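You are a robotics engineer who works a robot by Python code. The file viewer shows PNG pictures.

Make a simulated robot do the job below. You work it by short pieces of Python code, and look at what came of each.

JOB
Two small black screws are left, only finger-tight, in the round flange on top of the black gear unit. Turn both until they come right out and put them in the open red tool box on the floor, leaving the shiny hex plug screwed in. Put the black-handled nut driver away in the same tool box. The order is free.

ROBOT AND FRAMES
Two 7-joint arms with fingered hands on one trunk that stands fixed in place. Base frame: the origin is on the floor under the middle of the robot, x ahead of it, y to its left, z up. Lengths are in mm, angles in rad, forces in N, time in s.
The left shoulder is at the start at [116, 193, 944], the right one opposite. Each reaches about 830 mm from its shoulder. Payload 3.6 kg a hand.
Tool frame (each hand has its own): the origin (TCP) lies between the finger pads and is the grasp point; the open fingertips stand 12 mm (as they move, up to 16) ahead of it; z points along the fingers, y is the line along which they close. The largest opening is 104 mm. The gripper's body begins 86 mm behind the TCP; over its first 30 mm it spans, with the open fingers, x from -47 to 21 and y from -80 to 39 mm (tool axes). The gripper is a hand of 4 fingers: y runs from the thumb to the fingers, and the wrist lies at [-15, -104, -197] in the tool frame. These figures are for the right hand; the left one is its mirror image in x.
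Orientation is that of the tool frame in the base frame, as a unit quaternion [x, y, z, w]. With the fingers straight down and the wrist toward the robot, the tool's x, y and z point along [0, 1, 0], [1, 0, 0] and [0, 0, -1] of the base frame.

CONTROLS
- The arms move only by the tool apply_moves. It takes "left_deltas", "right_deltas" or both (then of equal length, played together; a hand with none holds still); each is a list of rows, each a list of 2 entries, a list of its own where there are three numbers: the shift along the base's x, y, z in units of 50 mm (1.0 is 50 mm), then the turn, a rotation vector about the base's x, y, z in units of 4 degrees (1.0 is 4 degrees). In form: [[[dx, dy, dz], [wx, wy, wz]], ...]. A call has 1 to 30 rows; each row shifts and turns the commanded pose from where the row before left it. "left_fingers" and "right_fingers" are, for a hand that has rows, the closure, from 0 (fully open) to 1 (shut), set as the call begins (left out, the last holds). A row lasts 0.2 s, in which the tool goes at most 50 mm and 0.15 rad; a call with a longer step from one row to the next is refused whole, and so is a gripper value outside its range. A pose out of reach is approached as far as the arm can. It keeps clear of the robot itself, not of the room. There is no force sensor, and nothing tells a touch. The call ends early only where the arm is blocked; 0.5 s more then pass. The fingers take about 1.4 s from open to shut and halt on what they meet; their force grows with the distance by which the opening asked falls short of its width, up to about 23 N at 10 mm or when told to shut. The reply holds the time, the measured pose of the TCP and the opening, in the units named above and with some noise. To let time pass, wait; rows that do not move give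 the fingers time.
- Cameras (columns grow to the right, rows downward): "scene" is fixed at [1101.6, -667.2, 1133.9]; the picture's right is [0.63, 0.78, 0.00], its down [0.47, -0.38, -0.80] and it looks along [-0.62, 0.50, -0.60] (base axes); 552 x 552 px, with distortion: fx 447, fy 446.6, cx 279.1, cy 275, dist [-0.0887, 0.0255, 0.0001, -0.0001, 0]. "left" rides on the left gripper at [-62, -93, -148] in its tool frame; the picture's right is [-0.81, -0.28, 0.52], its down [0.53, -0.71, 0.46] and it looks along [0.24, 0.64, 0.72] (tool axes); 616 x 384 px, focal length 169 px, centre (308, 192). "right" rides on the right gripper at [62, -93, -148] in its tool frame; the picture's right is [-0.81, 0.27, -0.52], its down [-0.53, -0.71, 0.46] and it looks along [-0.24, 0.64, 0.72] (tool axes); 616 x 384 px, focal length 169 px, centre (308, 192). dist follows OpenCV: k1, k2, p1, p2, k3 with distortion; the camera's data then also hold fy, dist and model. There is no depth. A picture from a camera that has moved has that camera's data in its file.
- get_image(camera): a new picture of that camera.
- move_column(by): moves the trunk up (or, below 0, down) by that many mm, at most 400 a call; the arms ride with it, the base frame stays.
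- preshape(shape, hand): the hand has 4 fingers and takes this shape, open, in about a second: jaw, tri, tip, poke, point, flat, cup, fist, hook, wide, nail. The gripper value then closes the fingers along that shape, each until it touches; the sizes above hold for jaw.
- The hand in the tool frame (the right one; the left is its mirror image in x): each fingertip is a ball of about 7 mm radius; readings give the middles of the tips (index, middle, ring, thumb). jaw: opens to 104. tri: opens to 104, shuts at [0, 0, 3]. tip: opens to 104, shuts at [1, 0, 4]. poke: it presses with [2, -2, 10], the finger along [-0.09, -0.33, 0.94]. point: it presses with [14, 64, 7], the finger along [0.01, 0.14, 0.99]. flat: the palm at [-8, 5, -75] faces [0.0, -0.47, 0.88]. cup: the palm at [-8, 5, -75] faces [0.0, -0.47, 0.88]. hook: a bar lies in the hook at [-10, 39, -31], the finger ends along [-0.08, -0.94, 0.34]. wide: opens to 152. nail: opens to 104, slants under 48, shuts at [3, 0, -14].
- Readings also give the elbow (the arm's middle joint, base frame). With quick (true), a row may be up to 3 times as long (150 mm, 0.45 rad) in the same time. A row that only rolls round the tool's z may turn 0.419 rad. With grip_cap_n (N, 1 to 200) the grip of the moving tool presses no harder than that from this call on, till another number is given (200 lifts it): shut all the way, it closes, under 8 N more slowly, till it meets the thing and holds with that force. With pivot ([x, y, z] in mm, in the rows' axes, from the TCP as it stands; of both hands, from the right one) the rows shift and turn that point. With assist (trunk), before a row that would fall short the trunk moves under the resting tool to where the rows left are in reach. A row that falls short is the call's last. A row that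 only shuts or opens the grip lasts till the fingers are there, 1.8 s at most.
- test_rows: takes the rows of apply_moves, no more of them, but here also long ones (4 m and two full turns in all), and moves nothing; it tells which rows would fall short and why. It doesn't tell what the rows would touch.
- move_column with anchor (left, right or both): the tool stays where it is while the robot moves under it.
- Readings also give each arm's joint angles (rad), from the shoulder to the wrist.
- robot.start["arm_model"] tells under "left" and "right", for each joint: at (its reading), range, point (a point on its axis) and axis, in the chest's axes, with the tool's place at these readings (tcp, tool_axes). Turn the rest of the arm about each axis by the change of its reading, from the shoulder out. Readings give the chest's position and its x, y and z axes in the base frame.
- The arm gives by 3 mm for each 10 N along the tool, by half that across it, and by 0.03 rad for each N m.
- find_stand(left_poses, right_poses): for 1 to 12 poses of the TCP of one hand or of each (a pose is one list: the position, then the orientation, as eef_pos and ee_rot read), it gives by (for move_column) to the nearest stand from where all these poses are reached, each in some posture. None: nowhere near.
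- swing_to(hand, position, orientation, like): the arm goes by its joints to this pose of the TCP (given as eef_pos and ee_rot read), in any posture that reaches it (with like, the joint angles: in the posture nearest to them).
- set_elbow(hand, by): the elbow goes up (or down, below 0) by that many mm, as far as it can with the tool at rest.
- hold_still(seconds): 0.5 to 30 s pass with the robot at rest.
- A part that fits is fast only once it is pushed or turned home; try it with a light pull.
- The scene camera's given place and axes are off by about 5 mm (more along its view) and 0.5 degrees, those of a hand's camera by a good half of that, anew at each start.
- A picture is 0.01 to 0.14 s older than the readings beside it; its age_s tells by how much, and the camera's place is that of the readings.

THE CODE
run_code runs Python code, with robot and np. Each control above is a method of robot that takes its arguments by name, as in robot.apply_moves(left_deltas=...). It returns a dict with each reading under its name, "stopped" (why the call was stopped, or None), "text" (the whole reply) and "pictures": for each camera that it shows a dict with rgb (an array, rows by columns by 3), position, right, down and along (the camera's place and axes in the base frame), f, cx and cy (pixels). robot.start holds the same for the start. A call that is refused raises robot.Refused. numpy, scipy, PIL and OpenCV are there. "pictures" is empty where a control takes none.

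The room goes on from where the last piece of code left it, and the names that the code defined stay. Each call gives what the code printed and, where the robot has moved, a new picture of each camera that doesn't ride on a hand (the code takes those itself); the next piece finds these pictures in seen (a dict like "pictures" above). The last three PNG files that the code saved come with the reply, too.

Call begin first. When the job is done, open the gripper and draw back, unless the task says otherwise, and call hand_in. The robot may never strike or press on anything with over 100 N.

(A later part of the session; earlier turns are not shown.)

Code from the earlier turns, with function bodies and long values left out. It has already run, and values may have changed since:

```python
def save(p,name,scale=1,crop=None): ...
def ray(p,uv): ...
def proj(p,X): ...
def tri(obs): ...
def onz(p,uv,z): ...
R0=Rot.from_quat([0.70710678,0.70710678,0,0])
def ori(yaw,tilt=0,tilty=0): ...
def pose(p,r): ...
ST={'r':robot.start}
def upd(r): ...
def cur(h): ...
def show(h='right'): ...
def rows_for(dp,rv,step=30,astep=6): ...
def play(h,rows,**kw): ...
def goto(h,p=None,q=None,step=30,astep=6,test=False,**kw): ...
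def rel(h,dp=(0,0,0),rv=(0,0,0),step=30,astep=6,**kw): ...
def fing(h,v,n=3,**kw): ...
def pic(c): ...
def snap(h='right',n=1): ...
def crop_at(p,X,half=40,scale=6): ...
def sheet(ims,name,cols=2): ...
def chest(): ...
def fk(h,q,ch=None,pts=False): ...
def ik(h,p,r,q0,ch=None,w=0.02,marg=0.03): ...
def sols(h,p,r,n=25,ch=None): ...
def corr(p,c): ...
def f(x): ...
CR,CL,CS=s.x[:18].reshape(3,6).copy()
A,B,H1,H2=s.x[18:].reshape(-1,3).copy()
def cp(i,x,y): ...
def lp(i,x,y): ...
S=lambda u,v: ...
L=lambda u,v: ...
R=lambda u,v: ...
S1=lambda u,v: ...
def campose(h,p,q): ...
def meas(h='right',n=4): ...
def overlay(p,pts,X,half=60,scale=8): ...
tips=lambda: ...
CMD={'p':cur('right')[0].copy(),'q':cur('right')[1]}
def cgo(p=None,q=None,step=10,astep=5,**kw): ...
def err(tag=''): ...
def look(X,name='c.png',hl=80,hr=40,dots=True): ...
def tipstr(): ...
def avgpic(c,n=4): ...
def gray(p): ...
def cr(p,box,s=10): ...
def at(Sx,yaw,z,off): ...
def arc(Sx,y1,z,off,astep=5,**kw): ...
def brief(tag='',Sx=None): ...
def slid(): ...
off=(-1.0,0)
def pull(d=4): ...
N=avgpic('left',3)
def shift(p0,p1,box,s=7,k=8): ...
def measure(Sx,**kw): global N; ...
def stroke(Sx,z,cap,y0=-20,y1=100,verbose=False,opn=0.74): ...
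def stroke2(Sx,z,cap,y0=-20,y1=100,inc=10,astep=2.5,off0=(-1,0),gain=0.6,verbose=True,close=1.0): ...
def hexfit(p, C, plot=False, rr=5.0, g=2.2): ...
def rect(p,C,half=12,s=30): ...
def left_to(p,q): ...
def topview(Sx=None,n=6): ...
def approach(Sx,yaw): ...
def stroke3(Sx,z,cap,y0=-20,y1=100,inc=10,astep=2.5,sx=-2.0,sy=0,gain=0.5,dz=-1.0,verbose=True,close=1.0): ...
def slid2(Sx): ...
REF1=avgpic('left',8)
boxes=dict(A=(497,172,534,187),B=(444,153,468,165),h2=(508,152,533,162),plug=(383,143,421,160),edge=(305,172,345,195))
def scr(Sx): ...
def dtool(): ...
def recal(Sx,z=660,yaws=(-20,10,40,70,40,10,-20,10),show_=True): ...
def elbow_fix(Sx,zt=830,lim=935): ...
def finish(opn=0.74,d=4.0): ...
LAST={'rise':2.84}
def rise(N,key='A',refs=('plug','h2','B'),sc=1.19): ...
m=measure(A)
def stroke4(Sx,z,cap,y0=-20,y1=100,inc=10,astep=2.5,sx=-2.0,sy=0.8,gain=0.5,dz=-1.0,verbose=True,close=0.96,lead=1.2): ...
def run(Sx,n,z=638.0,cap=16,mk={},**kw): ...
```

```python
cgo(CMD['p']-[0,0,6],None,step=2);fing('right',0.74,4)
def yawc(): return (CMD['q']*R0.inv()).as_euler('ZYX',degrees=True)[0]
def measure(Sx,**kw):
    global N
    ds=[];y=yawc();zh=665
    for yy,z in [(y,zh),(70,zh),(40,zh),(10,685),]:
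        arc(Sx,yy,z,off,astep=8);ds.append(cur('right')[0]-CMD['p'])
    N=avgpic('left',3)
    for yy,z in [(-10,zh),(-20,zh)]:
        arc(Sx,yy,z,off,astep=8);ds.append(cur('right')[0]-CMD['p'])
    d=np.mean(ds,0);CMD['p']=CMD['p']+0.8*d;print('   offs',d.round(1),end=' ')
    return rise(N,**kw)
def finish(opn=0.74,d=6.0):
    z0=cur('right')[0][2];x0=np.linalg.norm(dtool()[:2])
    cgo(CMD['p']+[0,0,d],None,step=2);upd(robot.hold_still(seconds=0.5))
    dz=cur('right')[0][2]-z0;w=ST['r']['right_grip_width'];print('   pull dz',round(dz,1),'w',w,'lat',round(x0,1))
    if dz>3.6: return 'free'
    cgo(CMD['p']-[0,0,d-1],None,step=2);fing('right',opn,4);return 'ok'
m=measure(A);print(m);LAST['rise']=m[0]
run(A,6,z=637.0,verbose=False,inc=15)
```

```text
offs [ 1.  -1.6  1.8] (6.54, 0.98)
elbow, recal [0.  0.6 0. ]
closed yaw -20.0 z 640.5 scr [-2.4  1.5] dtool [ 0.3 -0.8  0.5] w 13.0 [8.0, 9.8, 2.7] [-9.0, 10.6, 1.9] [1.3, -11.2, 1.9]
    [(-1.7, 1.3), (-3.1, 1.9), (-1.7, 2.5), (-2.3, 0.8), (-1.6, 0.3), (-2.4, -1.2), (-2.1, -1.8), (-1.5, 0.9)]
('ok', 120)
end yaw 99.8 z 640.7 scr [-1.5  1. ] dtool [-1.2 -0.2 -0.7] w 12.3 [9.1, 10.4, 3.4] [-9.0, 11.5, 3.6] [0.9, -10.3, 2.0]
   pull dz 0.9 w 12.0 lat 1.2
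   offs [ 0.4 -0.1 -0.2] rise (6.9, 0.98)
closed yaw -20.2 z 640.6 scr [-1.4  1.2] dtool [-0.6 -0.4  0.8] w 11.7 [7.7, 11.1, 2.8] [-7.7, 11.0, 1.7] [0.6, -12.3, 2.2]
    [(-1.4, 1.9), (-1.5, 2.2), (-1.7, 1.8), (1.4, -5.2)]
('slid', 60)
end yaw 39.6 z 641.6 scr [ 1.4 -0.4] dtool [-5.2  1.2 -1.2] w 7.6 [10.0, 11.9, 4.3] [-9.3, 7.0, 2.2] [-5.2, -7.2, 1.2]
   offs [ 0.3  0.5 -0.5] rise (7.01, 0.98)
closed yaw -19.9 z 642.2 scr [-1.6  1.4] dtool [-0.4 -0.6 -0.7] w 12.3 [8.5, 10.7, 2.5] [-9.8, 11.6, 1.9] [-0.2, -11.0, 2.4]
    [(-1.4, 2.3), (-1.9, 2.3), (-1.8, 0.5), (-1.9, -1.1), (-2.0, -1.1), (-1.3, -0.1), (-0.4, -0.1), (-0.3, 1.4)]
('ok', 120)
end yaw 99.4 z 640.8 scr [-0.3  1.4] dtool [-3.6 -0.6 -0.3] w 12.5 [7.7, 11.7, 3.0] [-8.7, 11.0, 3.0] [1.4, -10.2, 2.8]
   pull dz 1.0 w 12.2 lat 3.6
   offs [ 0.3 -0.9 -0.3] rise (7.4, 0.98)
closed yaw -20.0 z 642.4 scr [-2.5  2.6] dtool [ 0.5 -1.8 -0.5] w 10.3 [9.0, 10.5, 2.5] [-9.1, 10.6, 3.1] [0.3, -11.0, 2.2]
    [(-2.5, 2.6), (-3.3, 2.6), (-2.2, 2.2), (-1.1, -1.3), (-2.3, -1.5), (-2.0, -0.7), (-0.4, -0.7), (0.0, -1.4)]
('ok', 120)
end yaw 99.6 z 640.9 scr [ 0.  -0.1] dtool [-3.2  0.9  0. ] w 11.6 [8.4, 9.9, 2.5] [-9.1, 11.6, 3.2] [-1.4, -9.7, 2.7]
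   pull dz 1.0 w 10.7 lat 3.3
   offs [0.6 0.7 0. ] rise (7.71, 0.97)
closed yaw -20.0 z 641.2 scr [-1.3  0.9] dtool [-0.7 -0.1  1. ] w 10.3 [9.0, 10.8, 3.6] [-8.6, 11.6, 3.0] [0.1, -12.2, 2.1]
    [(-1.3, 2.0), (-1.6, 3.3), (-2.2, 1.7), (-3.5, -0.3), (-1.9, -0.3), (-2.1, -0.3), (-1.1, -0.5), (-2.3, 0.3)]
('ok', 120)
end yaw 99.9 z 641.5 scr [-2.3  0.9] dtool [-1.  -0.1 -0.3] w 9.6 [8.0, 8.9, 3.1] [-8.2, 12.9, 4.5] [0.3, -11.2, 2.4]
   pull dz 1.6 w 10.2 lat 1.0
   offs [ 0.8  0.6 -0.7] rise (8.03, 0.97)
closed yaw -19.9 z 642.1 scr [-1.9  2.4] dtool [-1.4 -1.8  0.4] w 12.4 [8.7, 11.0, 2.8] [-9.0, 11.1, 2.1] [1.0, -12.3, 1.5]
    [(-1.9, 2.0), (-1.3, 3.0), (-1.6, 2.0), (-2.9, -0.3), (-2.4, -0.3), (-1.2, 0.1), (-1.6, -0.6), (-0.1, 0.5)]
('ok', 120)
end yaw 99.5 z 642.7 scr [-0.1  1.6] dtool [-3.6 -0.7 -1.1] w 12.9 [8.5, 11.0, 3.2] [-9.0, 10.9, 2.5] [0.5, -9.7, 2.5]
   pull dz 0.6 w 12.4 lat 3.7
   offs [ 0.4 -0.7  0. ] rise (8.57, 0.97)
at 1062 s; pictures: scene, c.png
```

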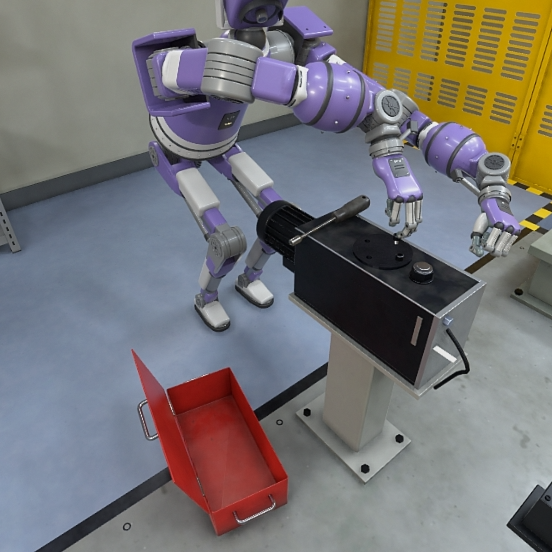

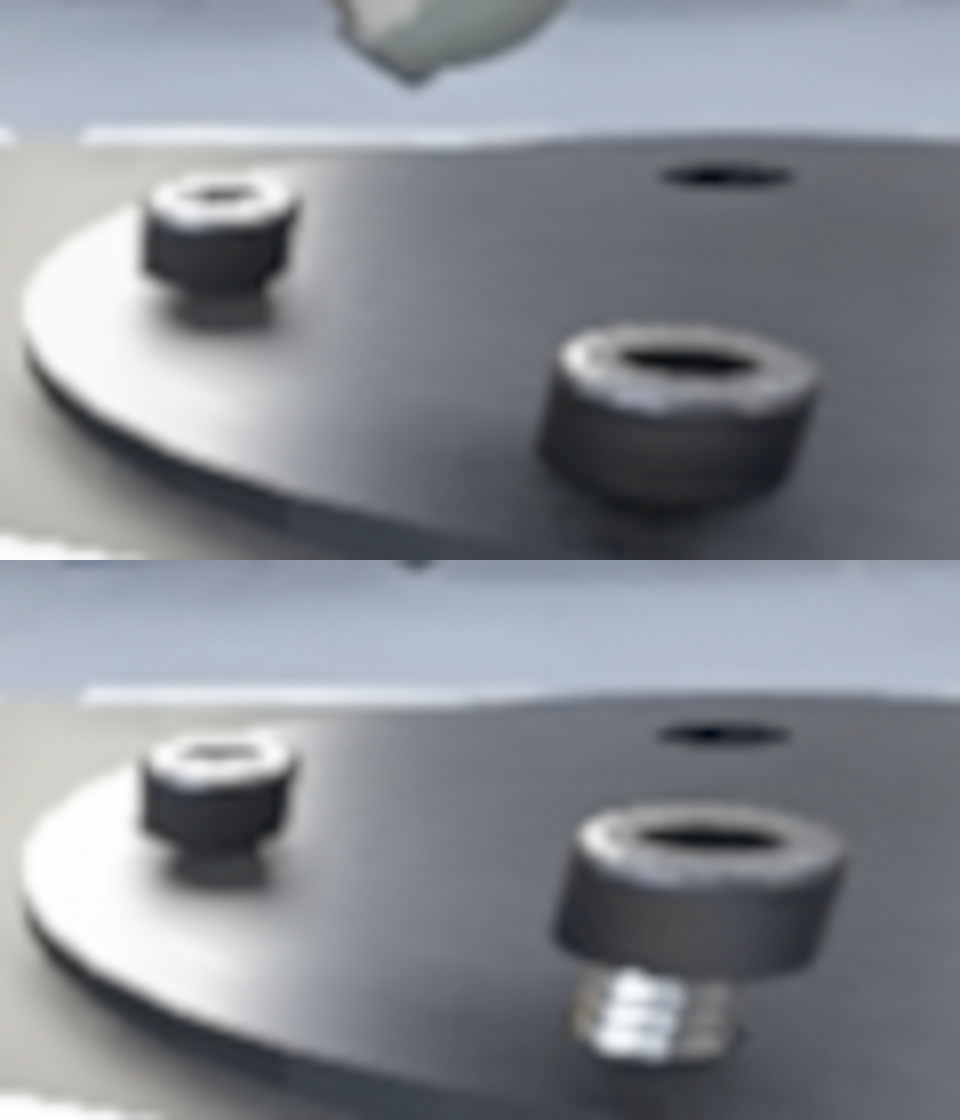

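```python
run(A,8,z=637.0,verbose=False,inc=15)
```

```text
elbow, recal [-0.   0.2 -0.4]
closed yaw -20.0 z 642.9 scr [-2.5  1.5] dtool [ 0.5 -0.6  0.2] w 11.6 [8.3, 11.1, 2.7] [-9.6, 10.3, 2.9] [-0.1, -11.8, 1.6]
    [(-2.3, 2.1), (-1.9, 4.1), (-1.3, 1.3), (-1.3, -0.3), (-1.7, -0.1), (-1.8, -0.1), (-1.0, 0.3), (-0.8, 0.3)]
('ok', 120)
end yaw 99.6 z 643.9 scr [-0.8  0.5] dtool [-3.2  0.3 -1.8] w 12.8 [7.7, 11.2, 3.0] [-9.2, 12.1, 3.3] [0.3, -9.7, 1.6]
   pull dz 0.2 w 11.9 lat 3.2
   offs [ 0.2 -0.7 -0.2] rise (8.99, 0.97)
closed yaw -20.0 z 643.1 scr [-2.8  0.5] dtool [0.7 0.3 0.4] w 11.8 [8.3, 10.7, 3.1] [-9.1, 10.8, 2.2] [-0.1, -12.6, 2.3]
    [(-2.4, 1.1), (-2.8, 2.2), (-3.0, -4.1), (-1.5, 0.0), (-0.7, 1.9), (0.0, 1.3), (-3.5, -2.7), (-1.3, -1.0)]
('ok', 120)
end yaw 99.9 z 643.4 scr [-1.3  0.3] dtool [-1.9  0.5 -0.9] w 10.0 [8.3, 8.8, 3.2] [-8.5, 12.5, 3.0] [-1.0, -11.5, 1.8]
   pull dz 4.8 w 10.3 lat 1.9
FREE?
at 1119 s; pictures: scene, c.png
```

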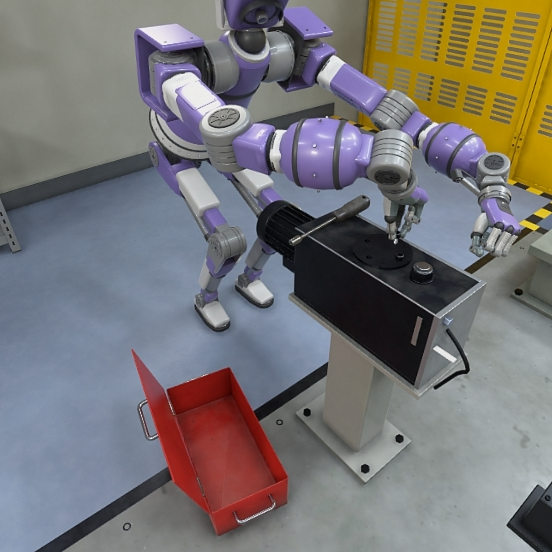

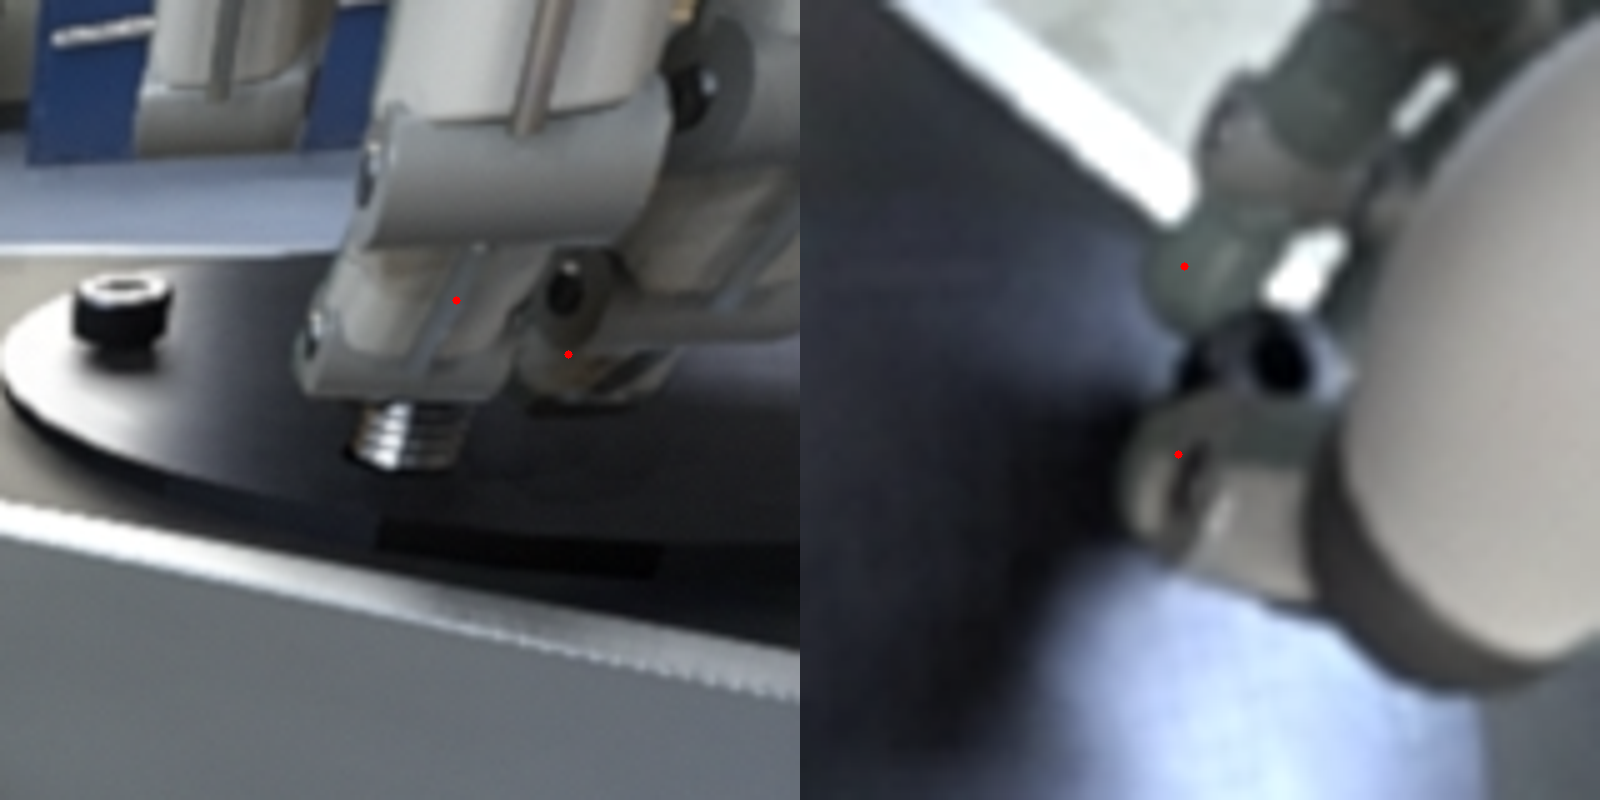

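```python
cgo(CMD['p']+[0,0,8],None,step=1.5);brief()
ims=look(A+[0,0,10],None,dots=False)[0]
cgo(CMD['p']+[0,0,15],None,step=3);brief()
cgo(None,ori(20),astep=4);brief()
ims+=look(A+[0,0,20],None,dots=False)[0]
sheet([i.resize((700,700)) for i in ims],'c.png')
```

```text
yaw 99.9 z 655.6 scr [-2.5  1.3] dtool [-0.7 -0.4  0.9] w 8.6 [8.3, 8.8, 3.2] [-8.0, 10.4, 3.4] [0.6, -10.4, 3.4]
 yaw 99.9 z 670.9 scr [-1.8  1.9] dtool [-1.4 -1.1  0.6] w 9.2 [9.2, 8.4, 3.0] [-8.0, 10.4, 3.4] [-1.0, -12.1, 3.2]
 yaw 19.8 z 670.7 scr [2.1 1.8] dtool [-1.9  1.4  0.8] w 9.5 [8.1, 8.5, 3.2] [-8.0, 10.4, 3.4] [-1.0, -12.1, 3.2]
at 1127 s; pictures: scene, c.png
```

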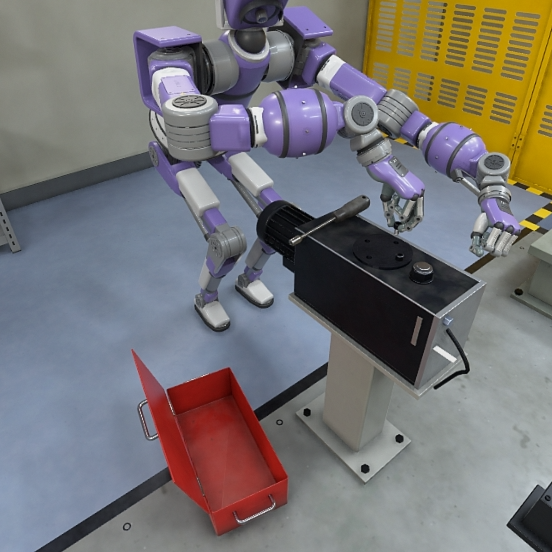

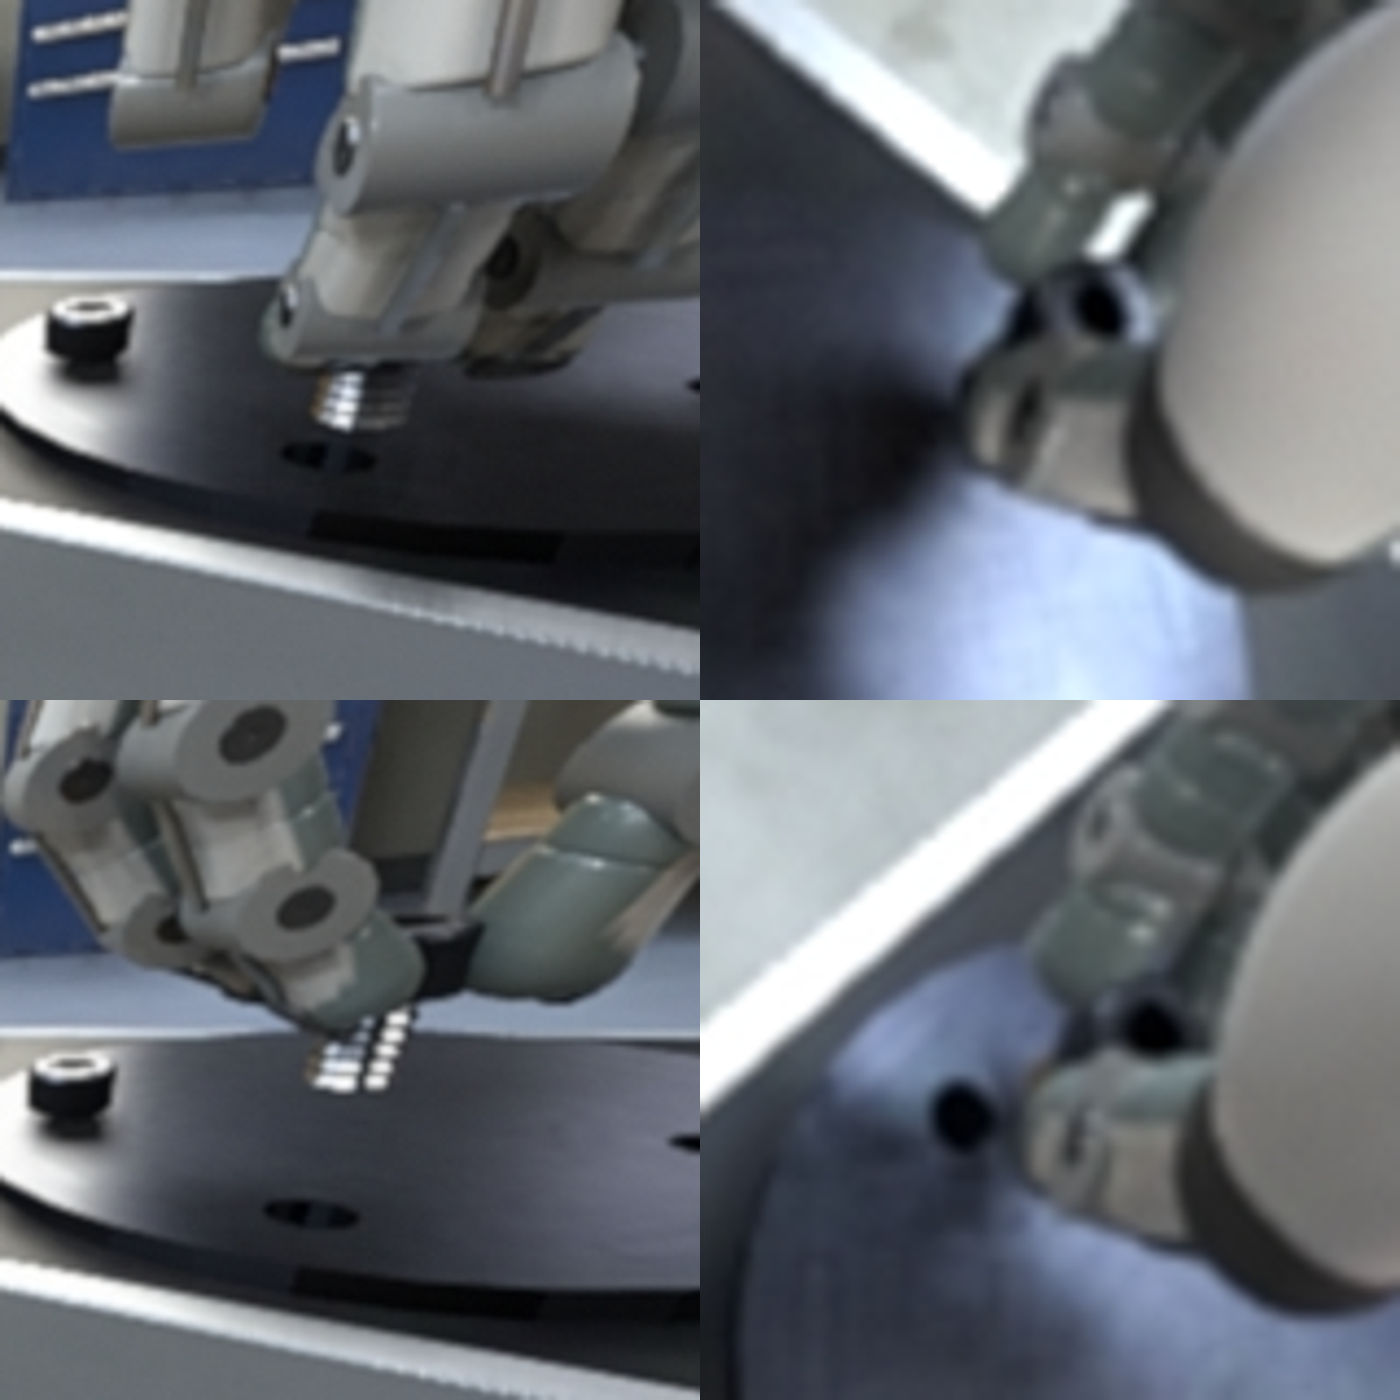

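```python
cgo(CMD['p']+[0,0,50],None,step=10)
goto('left',cur('left')[0]+[0,50,50]);goto('left',[600,280,820],ori(-20));show('left')
cgo([640,-220,720],ori(10),step=15,astep=3);err()
cgo([480,-350,700],ori(0),step=15,astep=3);err();print(tipstr())
pr=corr(pic('right'),CR);save(pr,'r.png',2)
print(robot.find_stand(right_poses=[pose([400,-345,110],ori(-13,0))])['text'])
```

```text
t 1131.8 left [595.7 280.1 815. ] ypr [-20.   -0.1  -0.2] w 0.0 j [ 2.28  1.17 -1.09  1.82  1.47 -1.37  0.3 ] elb [279.1, 472.3, 891.7] trunk [-125.0, 411.0]
 t 1135.3 p [ 641.7 -219.9  719.6] dp [ 1.7  0.1 -0.4] yaw 9.8 dr [ 0.1  0.2 -0.2] w 9.4 j [ 2.31  1.01 -1.46  1.82  1.18 -1.15  0.7 ] -125.0 [116.5, 0.3, 903.3]
 t 1138.6 p [ 481.4 -349.4  700.2] dp [1.4 0.6 0.2] yaw 0.2 dr [ 0.1 -0.2  0.2] w 9.4 j [ 2.23  1.69 -1.42  2.3   1.2  -1.07  0.71] -125.0 [118.2, 0.3, 899.8]
[7.4, 9.1, 3.2] [-9.2, 10.9, 2.5] [-0.6, -10.9, 2.9]
by: -100.0
at 1139 s; pictures: scene, r.png
```

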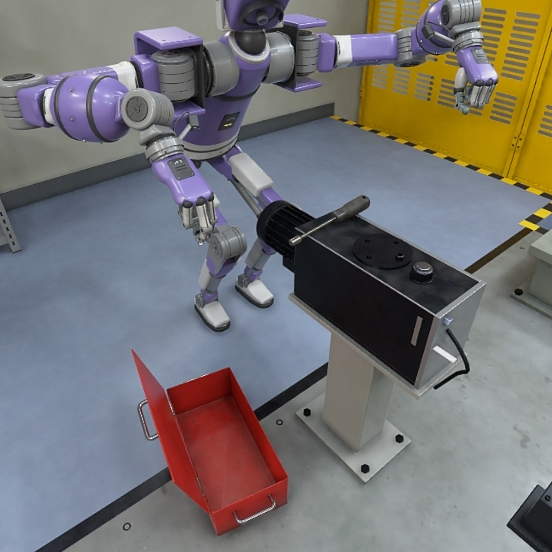

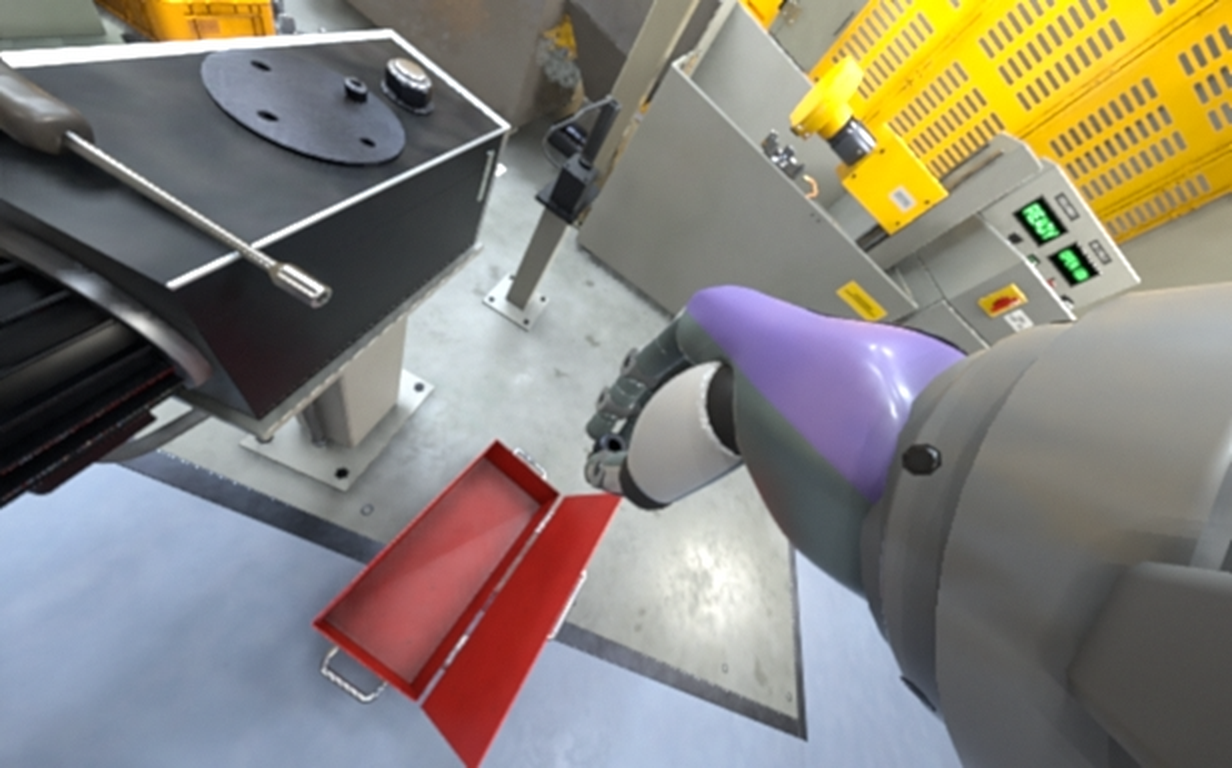

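```python
cgo([600,-300,690],ori(0),step=15,astep=3);err()
upd(robot.set_elbow(hand='right',by=-120));err();show()
cgo([520,-350,560],ori(-10),step=15,astep=3);err();show()
for tg in [[420,-345,300],[400,-345,160],[400,-345,120]]:
    print(tg,goto('right',tg,ori(-13),test=True))
```

```text
t 1140.8 p [ 601.7 -298.6  689.4] dp [ 1.7  1.4 -0.6] yaw 0.1 dr [0.1 0.1 0.1] w 8.6 j [ 2.28  1.24 -1.51  1.95  1.11 -1.11  0.81] -125.0 [118.3, 0.4, 900.8]
 t 1142.7 p [ 601.9 -299.   689.1] dp [ 1.9  1.  -0.9] yaw 0.1 dr [0.1 0.1 0.1] w 8.4 j [ 1.45  0.97 -0.41  1.95  0.88 -1.51  0.54] -125.0 [117.0, -0.1, 902.8]
t 1142.7 right [ 601.9 -299.   689.1] ypr [0.1 0.1 0.1] w 8.4 j [ 1.45  0.97 -0.41  1.95  0.88 -1.51  0.54] elb [270.3, -444.7, 760.4] trunk [-125.0, 411.0]
 t 1145.3 p [ 523.8 -349.1  561.1] dp [3.8 0.9 1.1] yaw -9.8 dr [ 0.2 -0.1  0.2] w 8.1 j [ 0.76  1.2  -0.22  2.1   0.67 -1.12  0.85] -125.0 [117.0, -0.1, 902.7]
t 1145.3 right [ 523.8 -349.1  561.1] ypr [-9.8 -0.1  0.2] w 8.1 j [ 0.76  1.2  -0.22  2.1   0.67 -1.12  0.85] elb [161.2, -479.3, 768.3] trunk [-125.0, 411.0]
[420, -345, 300] every row is in reach
right fingertips at the last pose, as now bent (base frame): [[428.0, -339.0, 296.0], [426.0, -356.0, 296.0], [408.0, -368.0, 366.0], [406.0, -342.0, 297.0]]
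[400, -345, 160] every row is in reach
right fingertips at the last pose, as now bent (base frame): [[409.0, -339.0, 156.0], [407.0, -356.0, 156.0], [389.0, -368.0, 225.0], [386.0, -342.0, 156.0]]
[400, -345, 120] right hand would fall short: row 16 (row 16: the arm is stretched; short by 8.0 mm and 0.0 rad; the last pose is in reach with the trunk moved by -50.0 mm; with assist the robot looks for a place from which the rows are in reach)
right fingertips at the last pose, as now bent (base frame): [[409.0, -339.0, 116.0], [407.0, -356.0, 116.0], [389.0, -368.0, 185.0], [386.0, -342.0, 116.0]]
at 1145 s; pictures: scene
```

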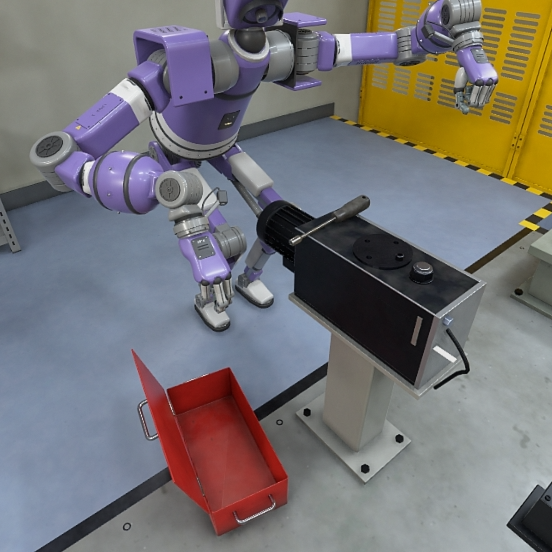

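```python
r=upd(robot.move_column(by=-60));show();print(r['chest position'],r['chest axes'][0]);save(pic('scene'),'s.png',1.5)
r=upd(robot.move_column(by=-60));show();show('left');print(r['chest position'],r['chest axes'][0],tipstr())
pr=corr(pic('right'),CR);save(pr,'r.png',2)
save(pic('left'),'l.png',2)
```

```text
t 1146.6 right [ 520.6 -349.2  500.7] ypr [-10.2   0.1  -0.1] w 8.1 j [ 0.65  1.11 -0.01  2.17  0.65 -1.2   0.78] elb [155.9, -472.4, 682.8] trunk [-65.0, 471.0]
[136.6, 0.5, 837.8] [0.6861, 0.0, -0.7275]
t 1147.9 right [ 521.  -350.4  441.6] ypr [-10.1   0.1  -0.2] w 8.1 j [ 0.59  1.    0.07  2.19  0.6  -1.22  0.69] elb [149.3, -457.8, 609.1] trunk [-5.0, 531.0]
t 1147.9 left [597.7 279.5 696.3] ypr [-20.   -0.1   0.1] w 0.0 j [ 1.8   0.97 -0.34  1.94  1.25 -1.73  0.27] elb [329.2, 443.8, 698.2] trunk [-5.0, 531.0]
[148.8, -0.2, 790.3] [0.6739, 0.0, -0.7388] [7.4, 9.1, 3.2] [-9.2, 11.5, 2.9] [0.2, -12.1, 3.0]
at 1148 s; pictures: scene, s.png, r.png, l.png
```

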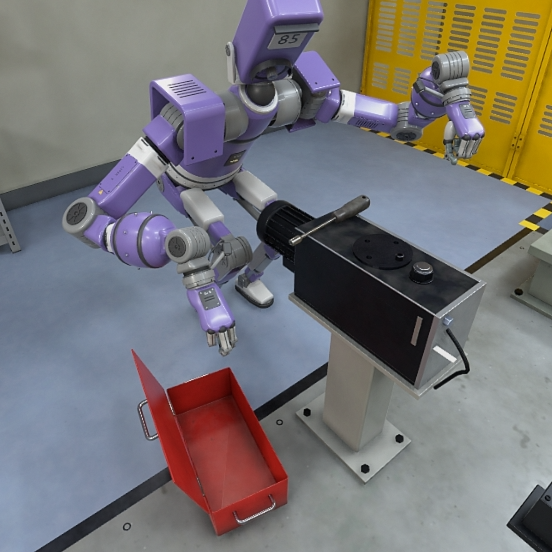

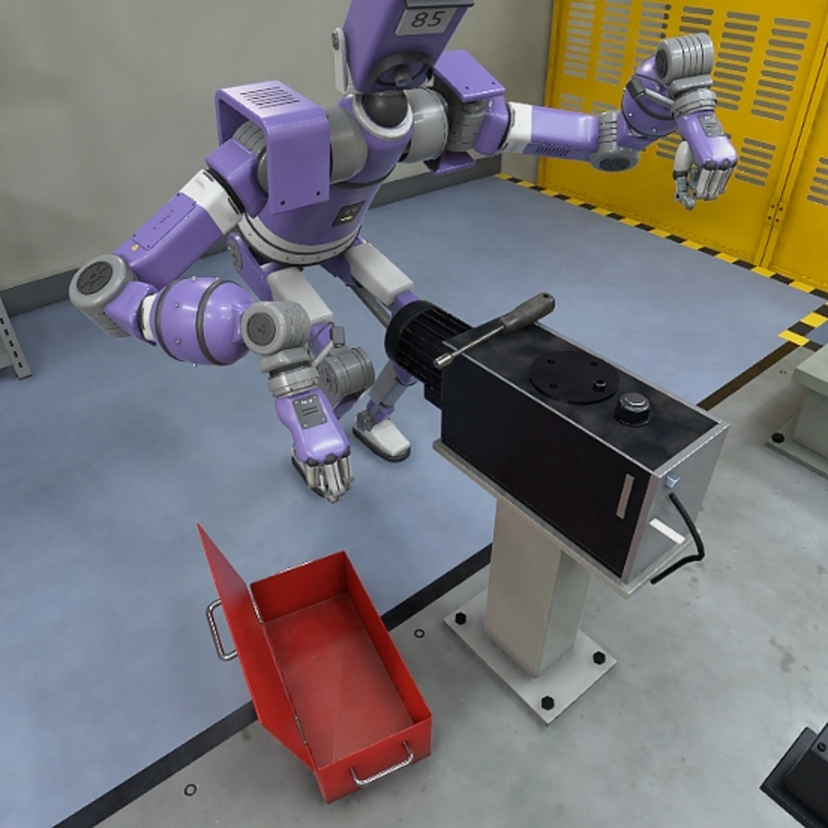

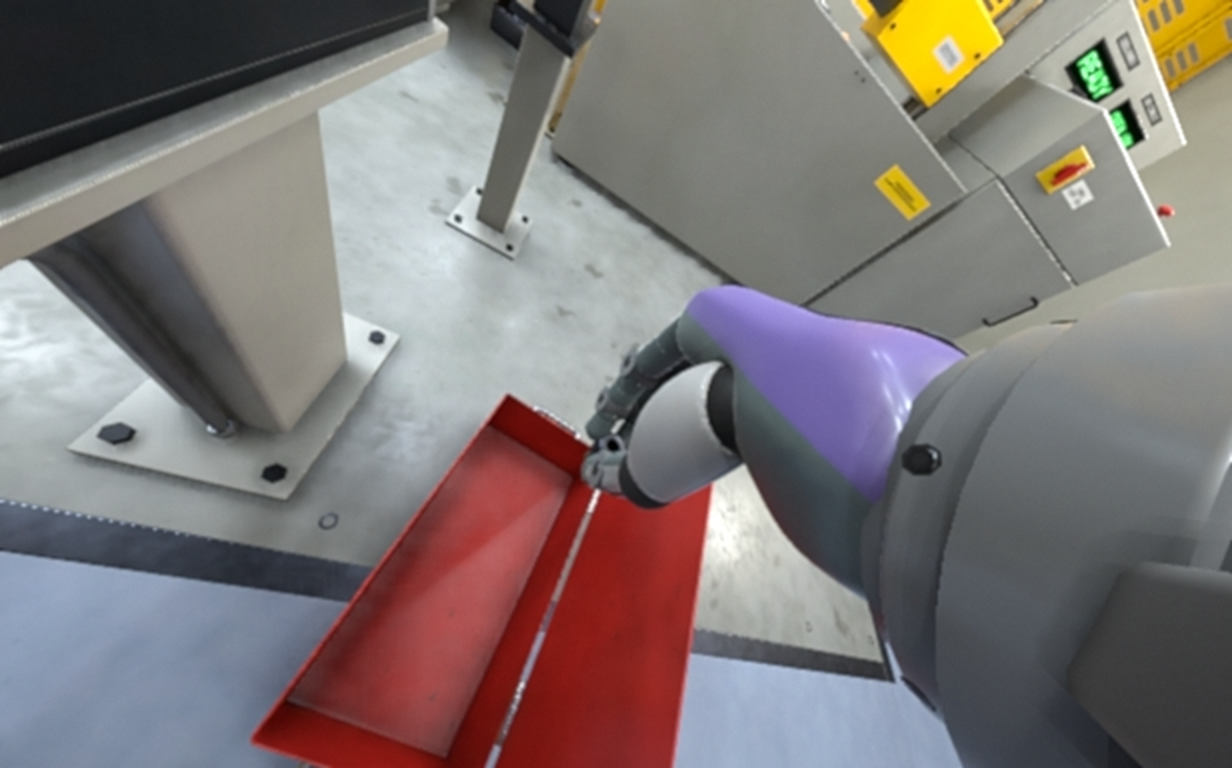

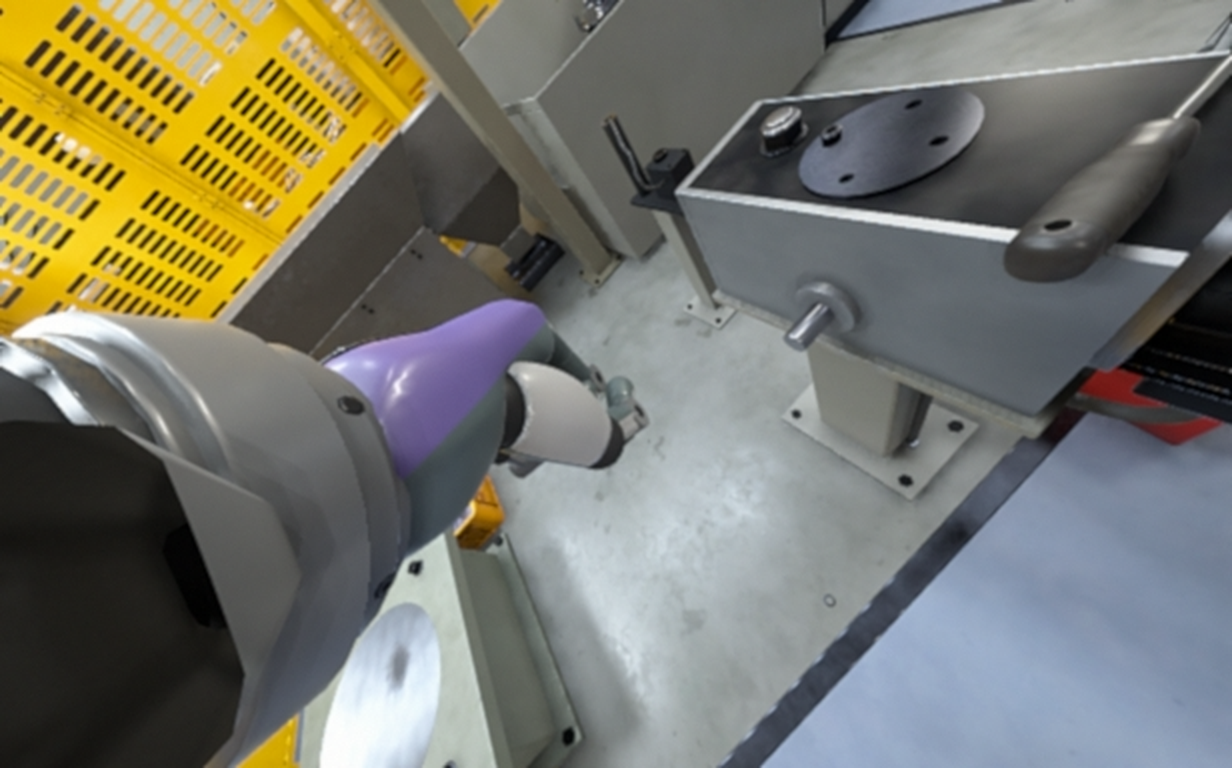

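```python
Rr=lambda u,v:(pr,(u/2-.5,v/2-.5))
print('b2',tri([Rr(252,741),S1(230,367),R(325,599)]),'b1',tri([Rr(508,395),S1(288,477),R(471,457)]))
for uv in [(287,700),(447,757),(489,425),(575,477)]: print('floor',onz(*Rr(*uv),3))
ax=np.array([0.974,-0.229,0]);ay=np.array([0.229,0.974,0]);c0=np.array([319.5,-334.5,0])
for d in [70,100,130]:
  for tilt in [0,10,20]:
    best=None
    for z in range(130,20,-10):
        t=goto('right',c0+ax*d+ay*10+[0,0,z],ori(-13,tilt),test=True)
        if t.startswith('every'): best=z
        else: break
    print(d,tilt,best,t.split('\n')[0][:120])
```

```text
b2 (array([ 339.9, -243.6,  122.2]), [2.1, 4.0, 2.3]) b1 (array([ 706.6, -329.4,  123.9]), [1.2, 4.6, 4.1])
floor [ 341.3 -246.8    3. ]
floor [ 299.9 -426.8    3. ]
floor [ 705.9 -332.2    3. ]
floor [ 666.3 -512.2    3. ]
70 0 30 every row is in reach
70 10 30 every row is in reach
70 20 30 every row is in reach
100 0 30 every row is in reach
100 10 30 every row is in reach
100 20 30 every row is in reach
130 0 30 every row is in reach
130 10 30 every row is in reach
130 20 40 right hand would fall short: row 14 (row 14: the arm is stretched; short by 6.0 mm and 0.0 rad; no clear posture reaches
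at 1148 s; pictures: scene
```

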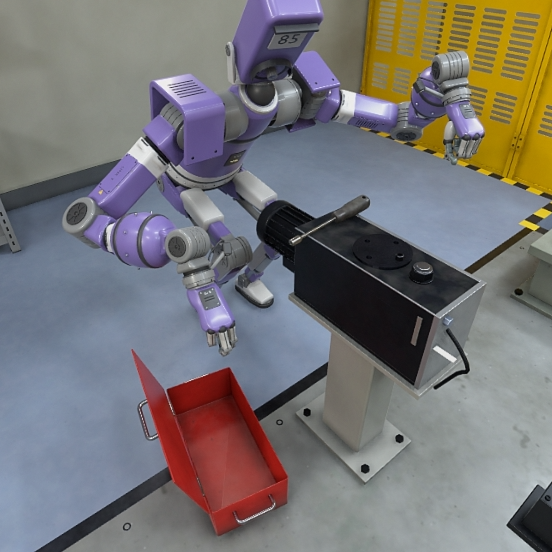

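```python
LID=[np.array(v,float) for v in [(298,-426,125),(665,-512,125),(653,-564,312),(284,-481,311)]]
LP=np.array([LID[0]*(1-a)*(1-b)+LID[1]*a*(1-b)+LID[2]*a*b+LID[3]*(1-a)*b for a in np.linspace(0,1,30) for b in np.linspace(0,1,15)])
def lidclear(q):
    X,Q,J=fk('right',q,pts=True);pts=[J[3]+(J[5]-J[3])*s for s in np.linspace(0,1,12)]+[J[5]+(X-J[5])*s for s in np.linspace(0,1,8)]
    d=[np.linalg.norm(LP-p,axis=1).min() for p in pts];return int(min(d[:12])),int(min(d[12:])),J[3].round(0),J[5].round(0)
D=c0+ax*125+ay*12;print(D)
q=np.array(ST['r']['right_joint angles'])
for z in [400,300,200,120,40]:
    q,e,a=ik('right',D+[0,0,z],ori(-13,5),q);print(z,q.round(2),round(e,1),lidclear(q))
CMD['p'],CMD['q']=cur('right')
cgo(D+[0,0,300],ori(-13,5),step=15,astep=3);show();print(lidclear(np.array(ST['r']['right_joint angles'])))
cgo(D+[0,0,170],None,step=15,astep=3);show();print(lidclear(np.array(ST['r']['right_joint angles'])),tipstr())
pr=corr(pic('right'),CR);save(pr,'r.png',2)
```

```text
[ 443.998 -351.437    0.   ]
400 [ 0.25  0.89  0.26  2.3   0.54 -1.2   0.69] 0.0 (310, 184, array([  82., -441.,  602.]), array([ 356., -347.,  606.]))
300 [ 0.33  0.75  0.05  2.03  0.36 -0.98  0.62] 0.0 (240, 151, array([  78., -406.,  562.]), array([ 356., -347.,  506.]))
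200 [ 0.45  0.61 -0.09  1.68  0.26 -0.72  0.54] 0.0 (174, 123, array([  93., -369.,  526.]), array([ 356., -347.,  406.]))
120 [ 0.59  0.5  -0.18  1.3   0.23 -0.48  0.48] 0.0 (144, 106, array([ 125., -338.,  500.]), array([ 356., -347.,  326.]))
40 [ 0.87  0.4  -0.38  0.69  0.29 -0.12  0.43] 0.0 (121, 99, array([ 199., -306.,  486.]), array([ 356., -347.,  246.]))
t 1150.5 right [ 444.3 -350.3  298.8] ypr [-13.    4.8   0.3] w 8.9 j [ 0.33  0.8   0.01  2.02  0.35 -0.95  0.68] elb [81.0, -415.7, 570.1] trunk [-5.0, 531.0]
(238, 151, array([  83., -416.,  571.]), array([ 356., -346.,  503.]))
t 1152.9 right [ 444.1 -350.1  168.8] ypr [-13.    4.8   0.3] w 8.8 j [ 0.51  0.6  -0.17  1.53  0.22 -0.62  0.58] elb [108.3, -364.2, 520.6] trunk [-5.0, 531.0]
(159, 114, array([ 107., -365.,  519.]), array([ 356., -346.,  372.])) [7.4, 9.1, 3.2] [-9.9, 11.1, 2.9] [-0.7, -11.6, 2.7]
at 1153 s; pictures: scene, r.png
```

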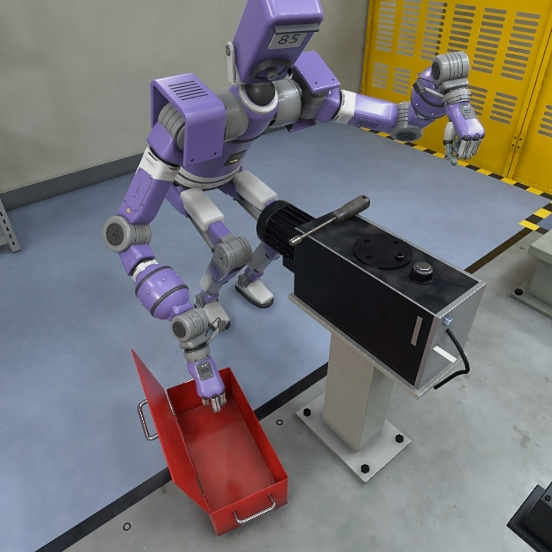

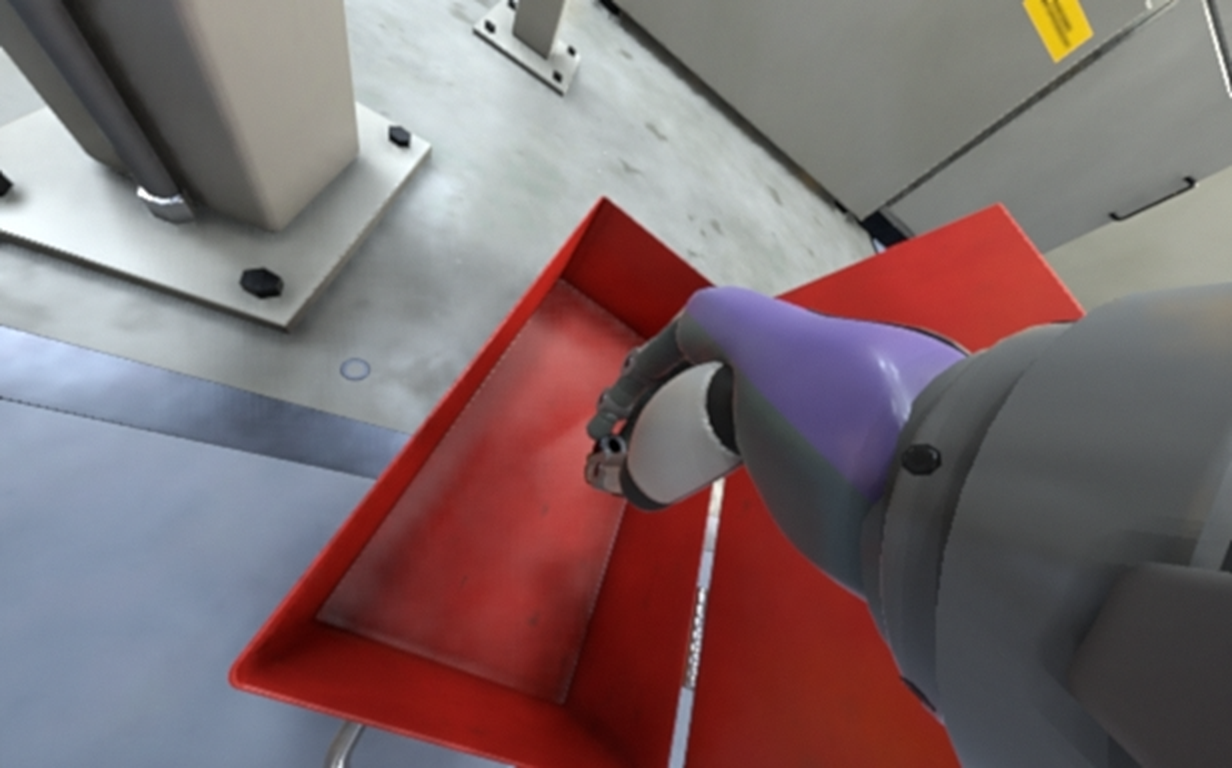

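```python
for uv in [(318,619),(561,279),(563,705)]: print('floor',onz(pr,(uv[0]/2-.5,uv[1]/2-.5),3))
D1=c0+ax*105+ay*0
cgo(D1+[0,0,80],None,step=12);show()
print(goto('right',D1+[0,0,28],None,test=True).split('\n')[0])
cgo(D1+[0,0,29],None,step=6);show();print(tipstr(),lidclear(np.array(ST['r']['right_joint angles'])))
save(pic('scene'),'s.png',3,(100,250,340,540))
fing('right',0.78,6);upd(robot.hold_still(seconds=1));print(tipstr())
save(pic('right'),'r0.png',2)
cgo(D1+[0,0,150],None,step=12)
save(pic('right'),'r.png',2)
```

```text
floor [ 341.  -247.6    3. ]
floor [ 708.5 -332.4    3. ]
floor [ 298.8 -426.     3. ]
t 1154.9 right [ 421.4 -359.1   80.4] ypr [-13.    4.8   0.3] w 8.8 j [ 0.65  0.49 -0.26  1.07  0.21 -0.29  0.51] elb [139.2, -331.5, 499.5] trunk [-5.0, 531.0]
every row is in reach
t 1157.1 right [ 421.8 -358.2   27.7] ypr [-13.    4.8   0.3] w 8.8 j [ 0.88  0.41 -0.45  0.57  0.29 -0.01  0.49] elb [199.6, -303.0, 485.4] trunk [-5.0, 531.0]
[7.4, 9.1, 3.2] [-9.9, 11.1, 2.9] [-0.7, -11.6, 2.7] (106, 86, array([ 202., -305.,  485.]), array([ 333., -354.,  232.]))
[8.7, 17.8, 4.9] [-9.4, 17.8, 4.9] [0.3, -18.8, 2.5]
at 1163 s; pictures: scene, s.png, r0.png, r.png
```

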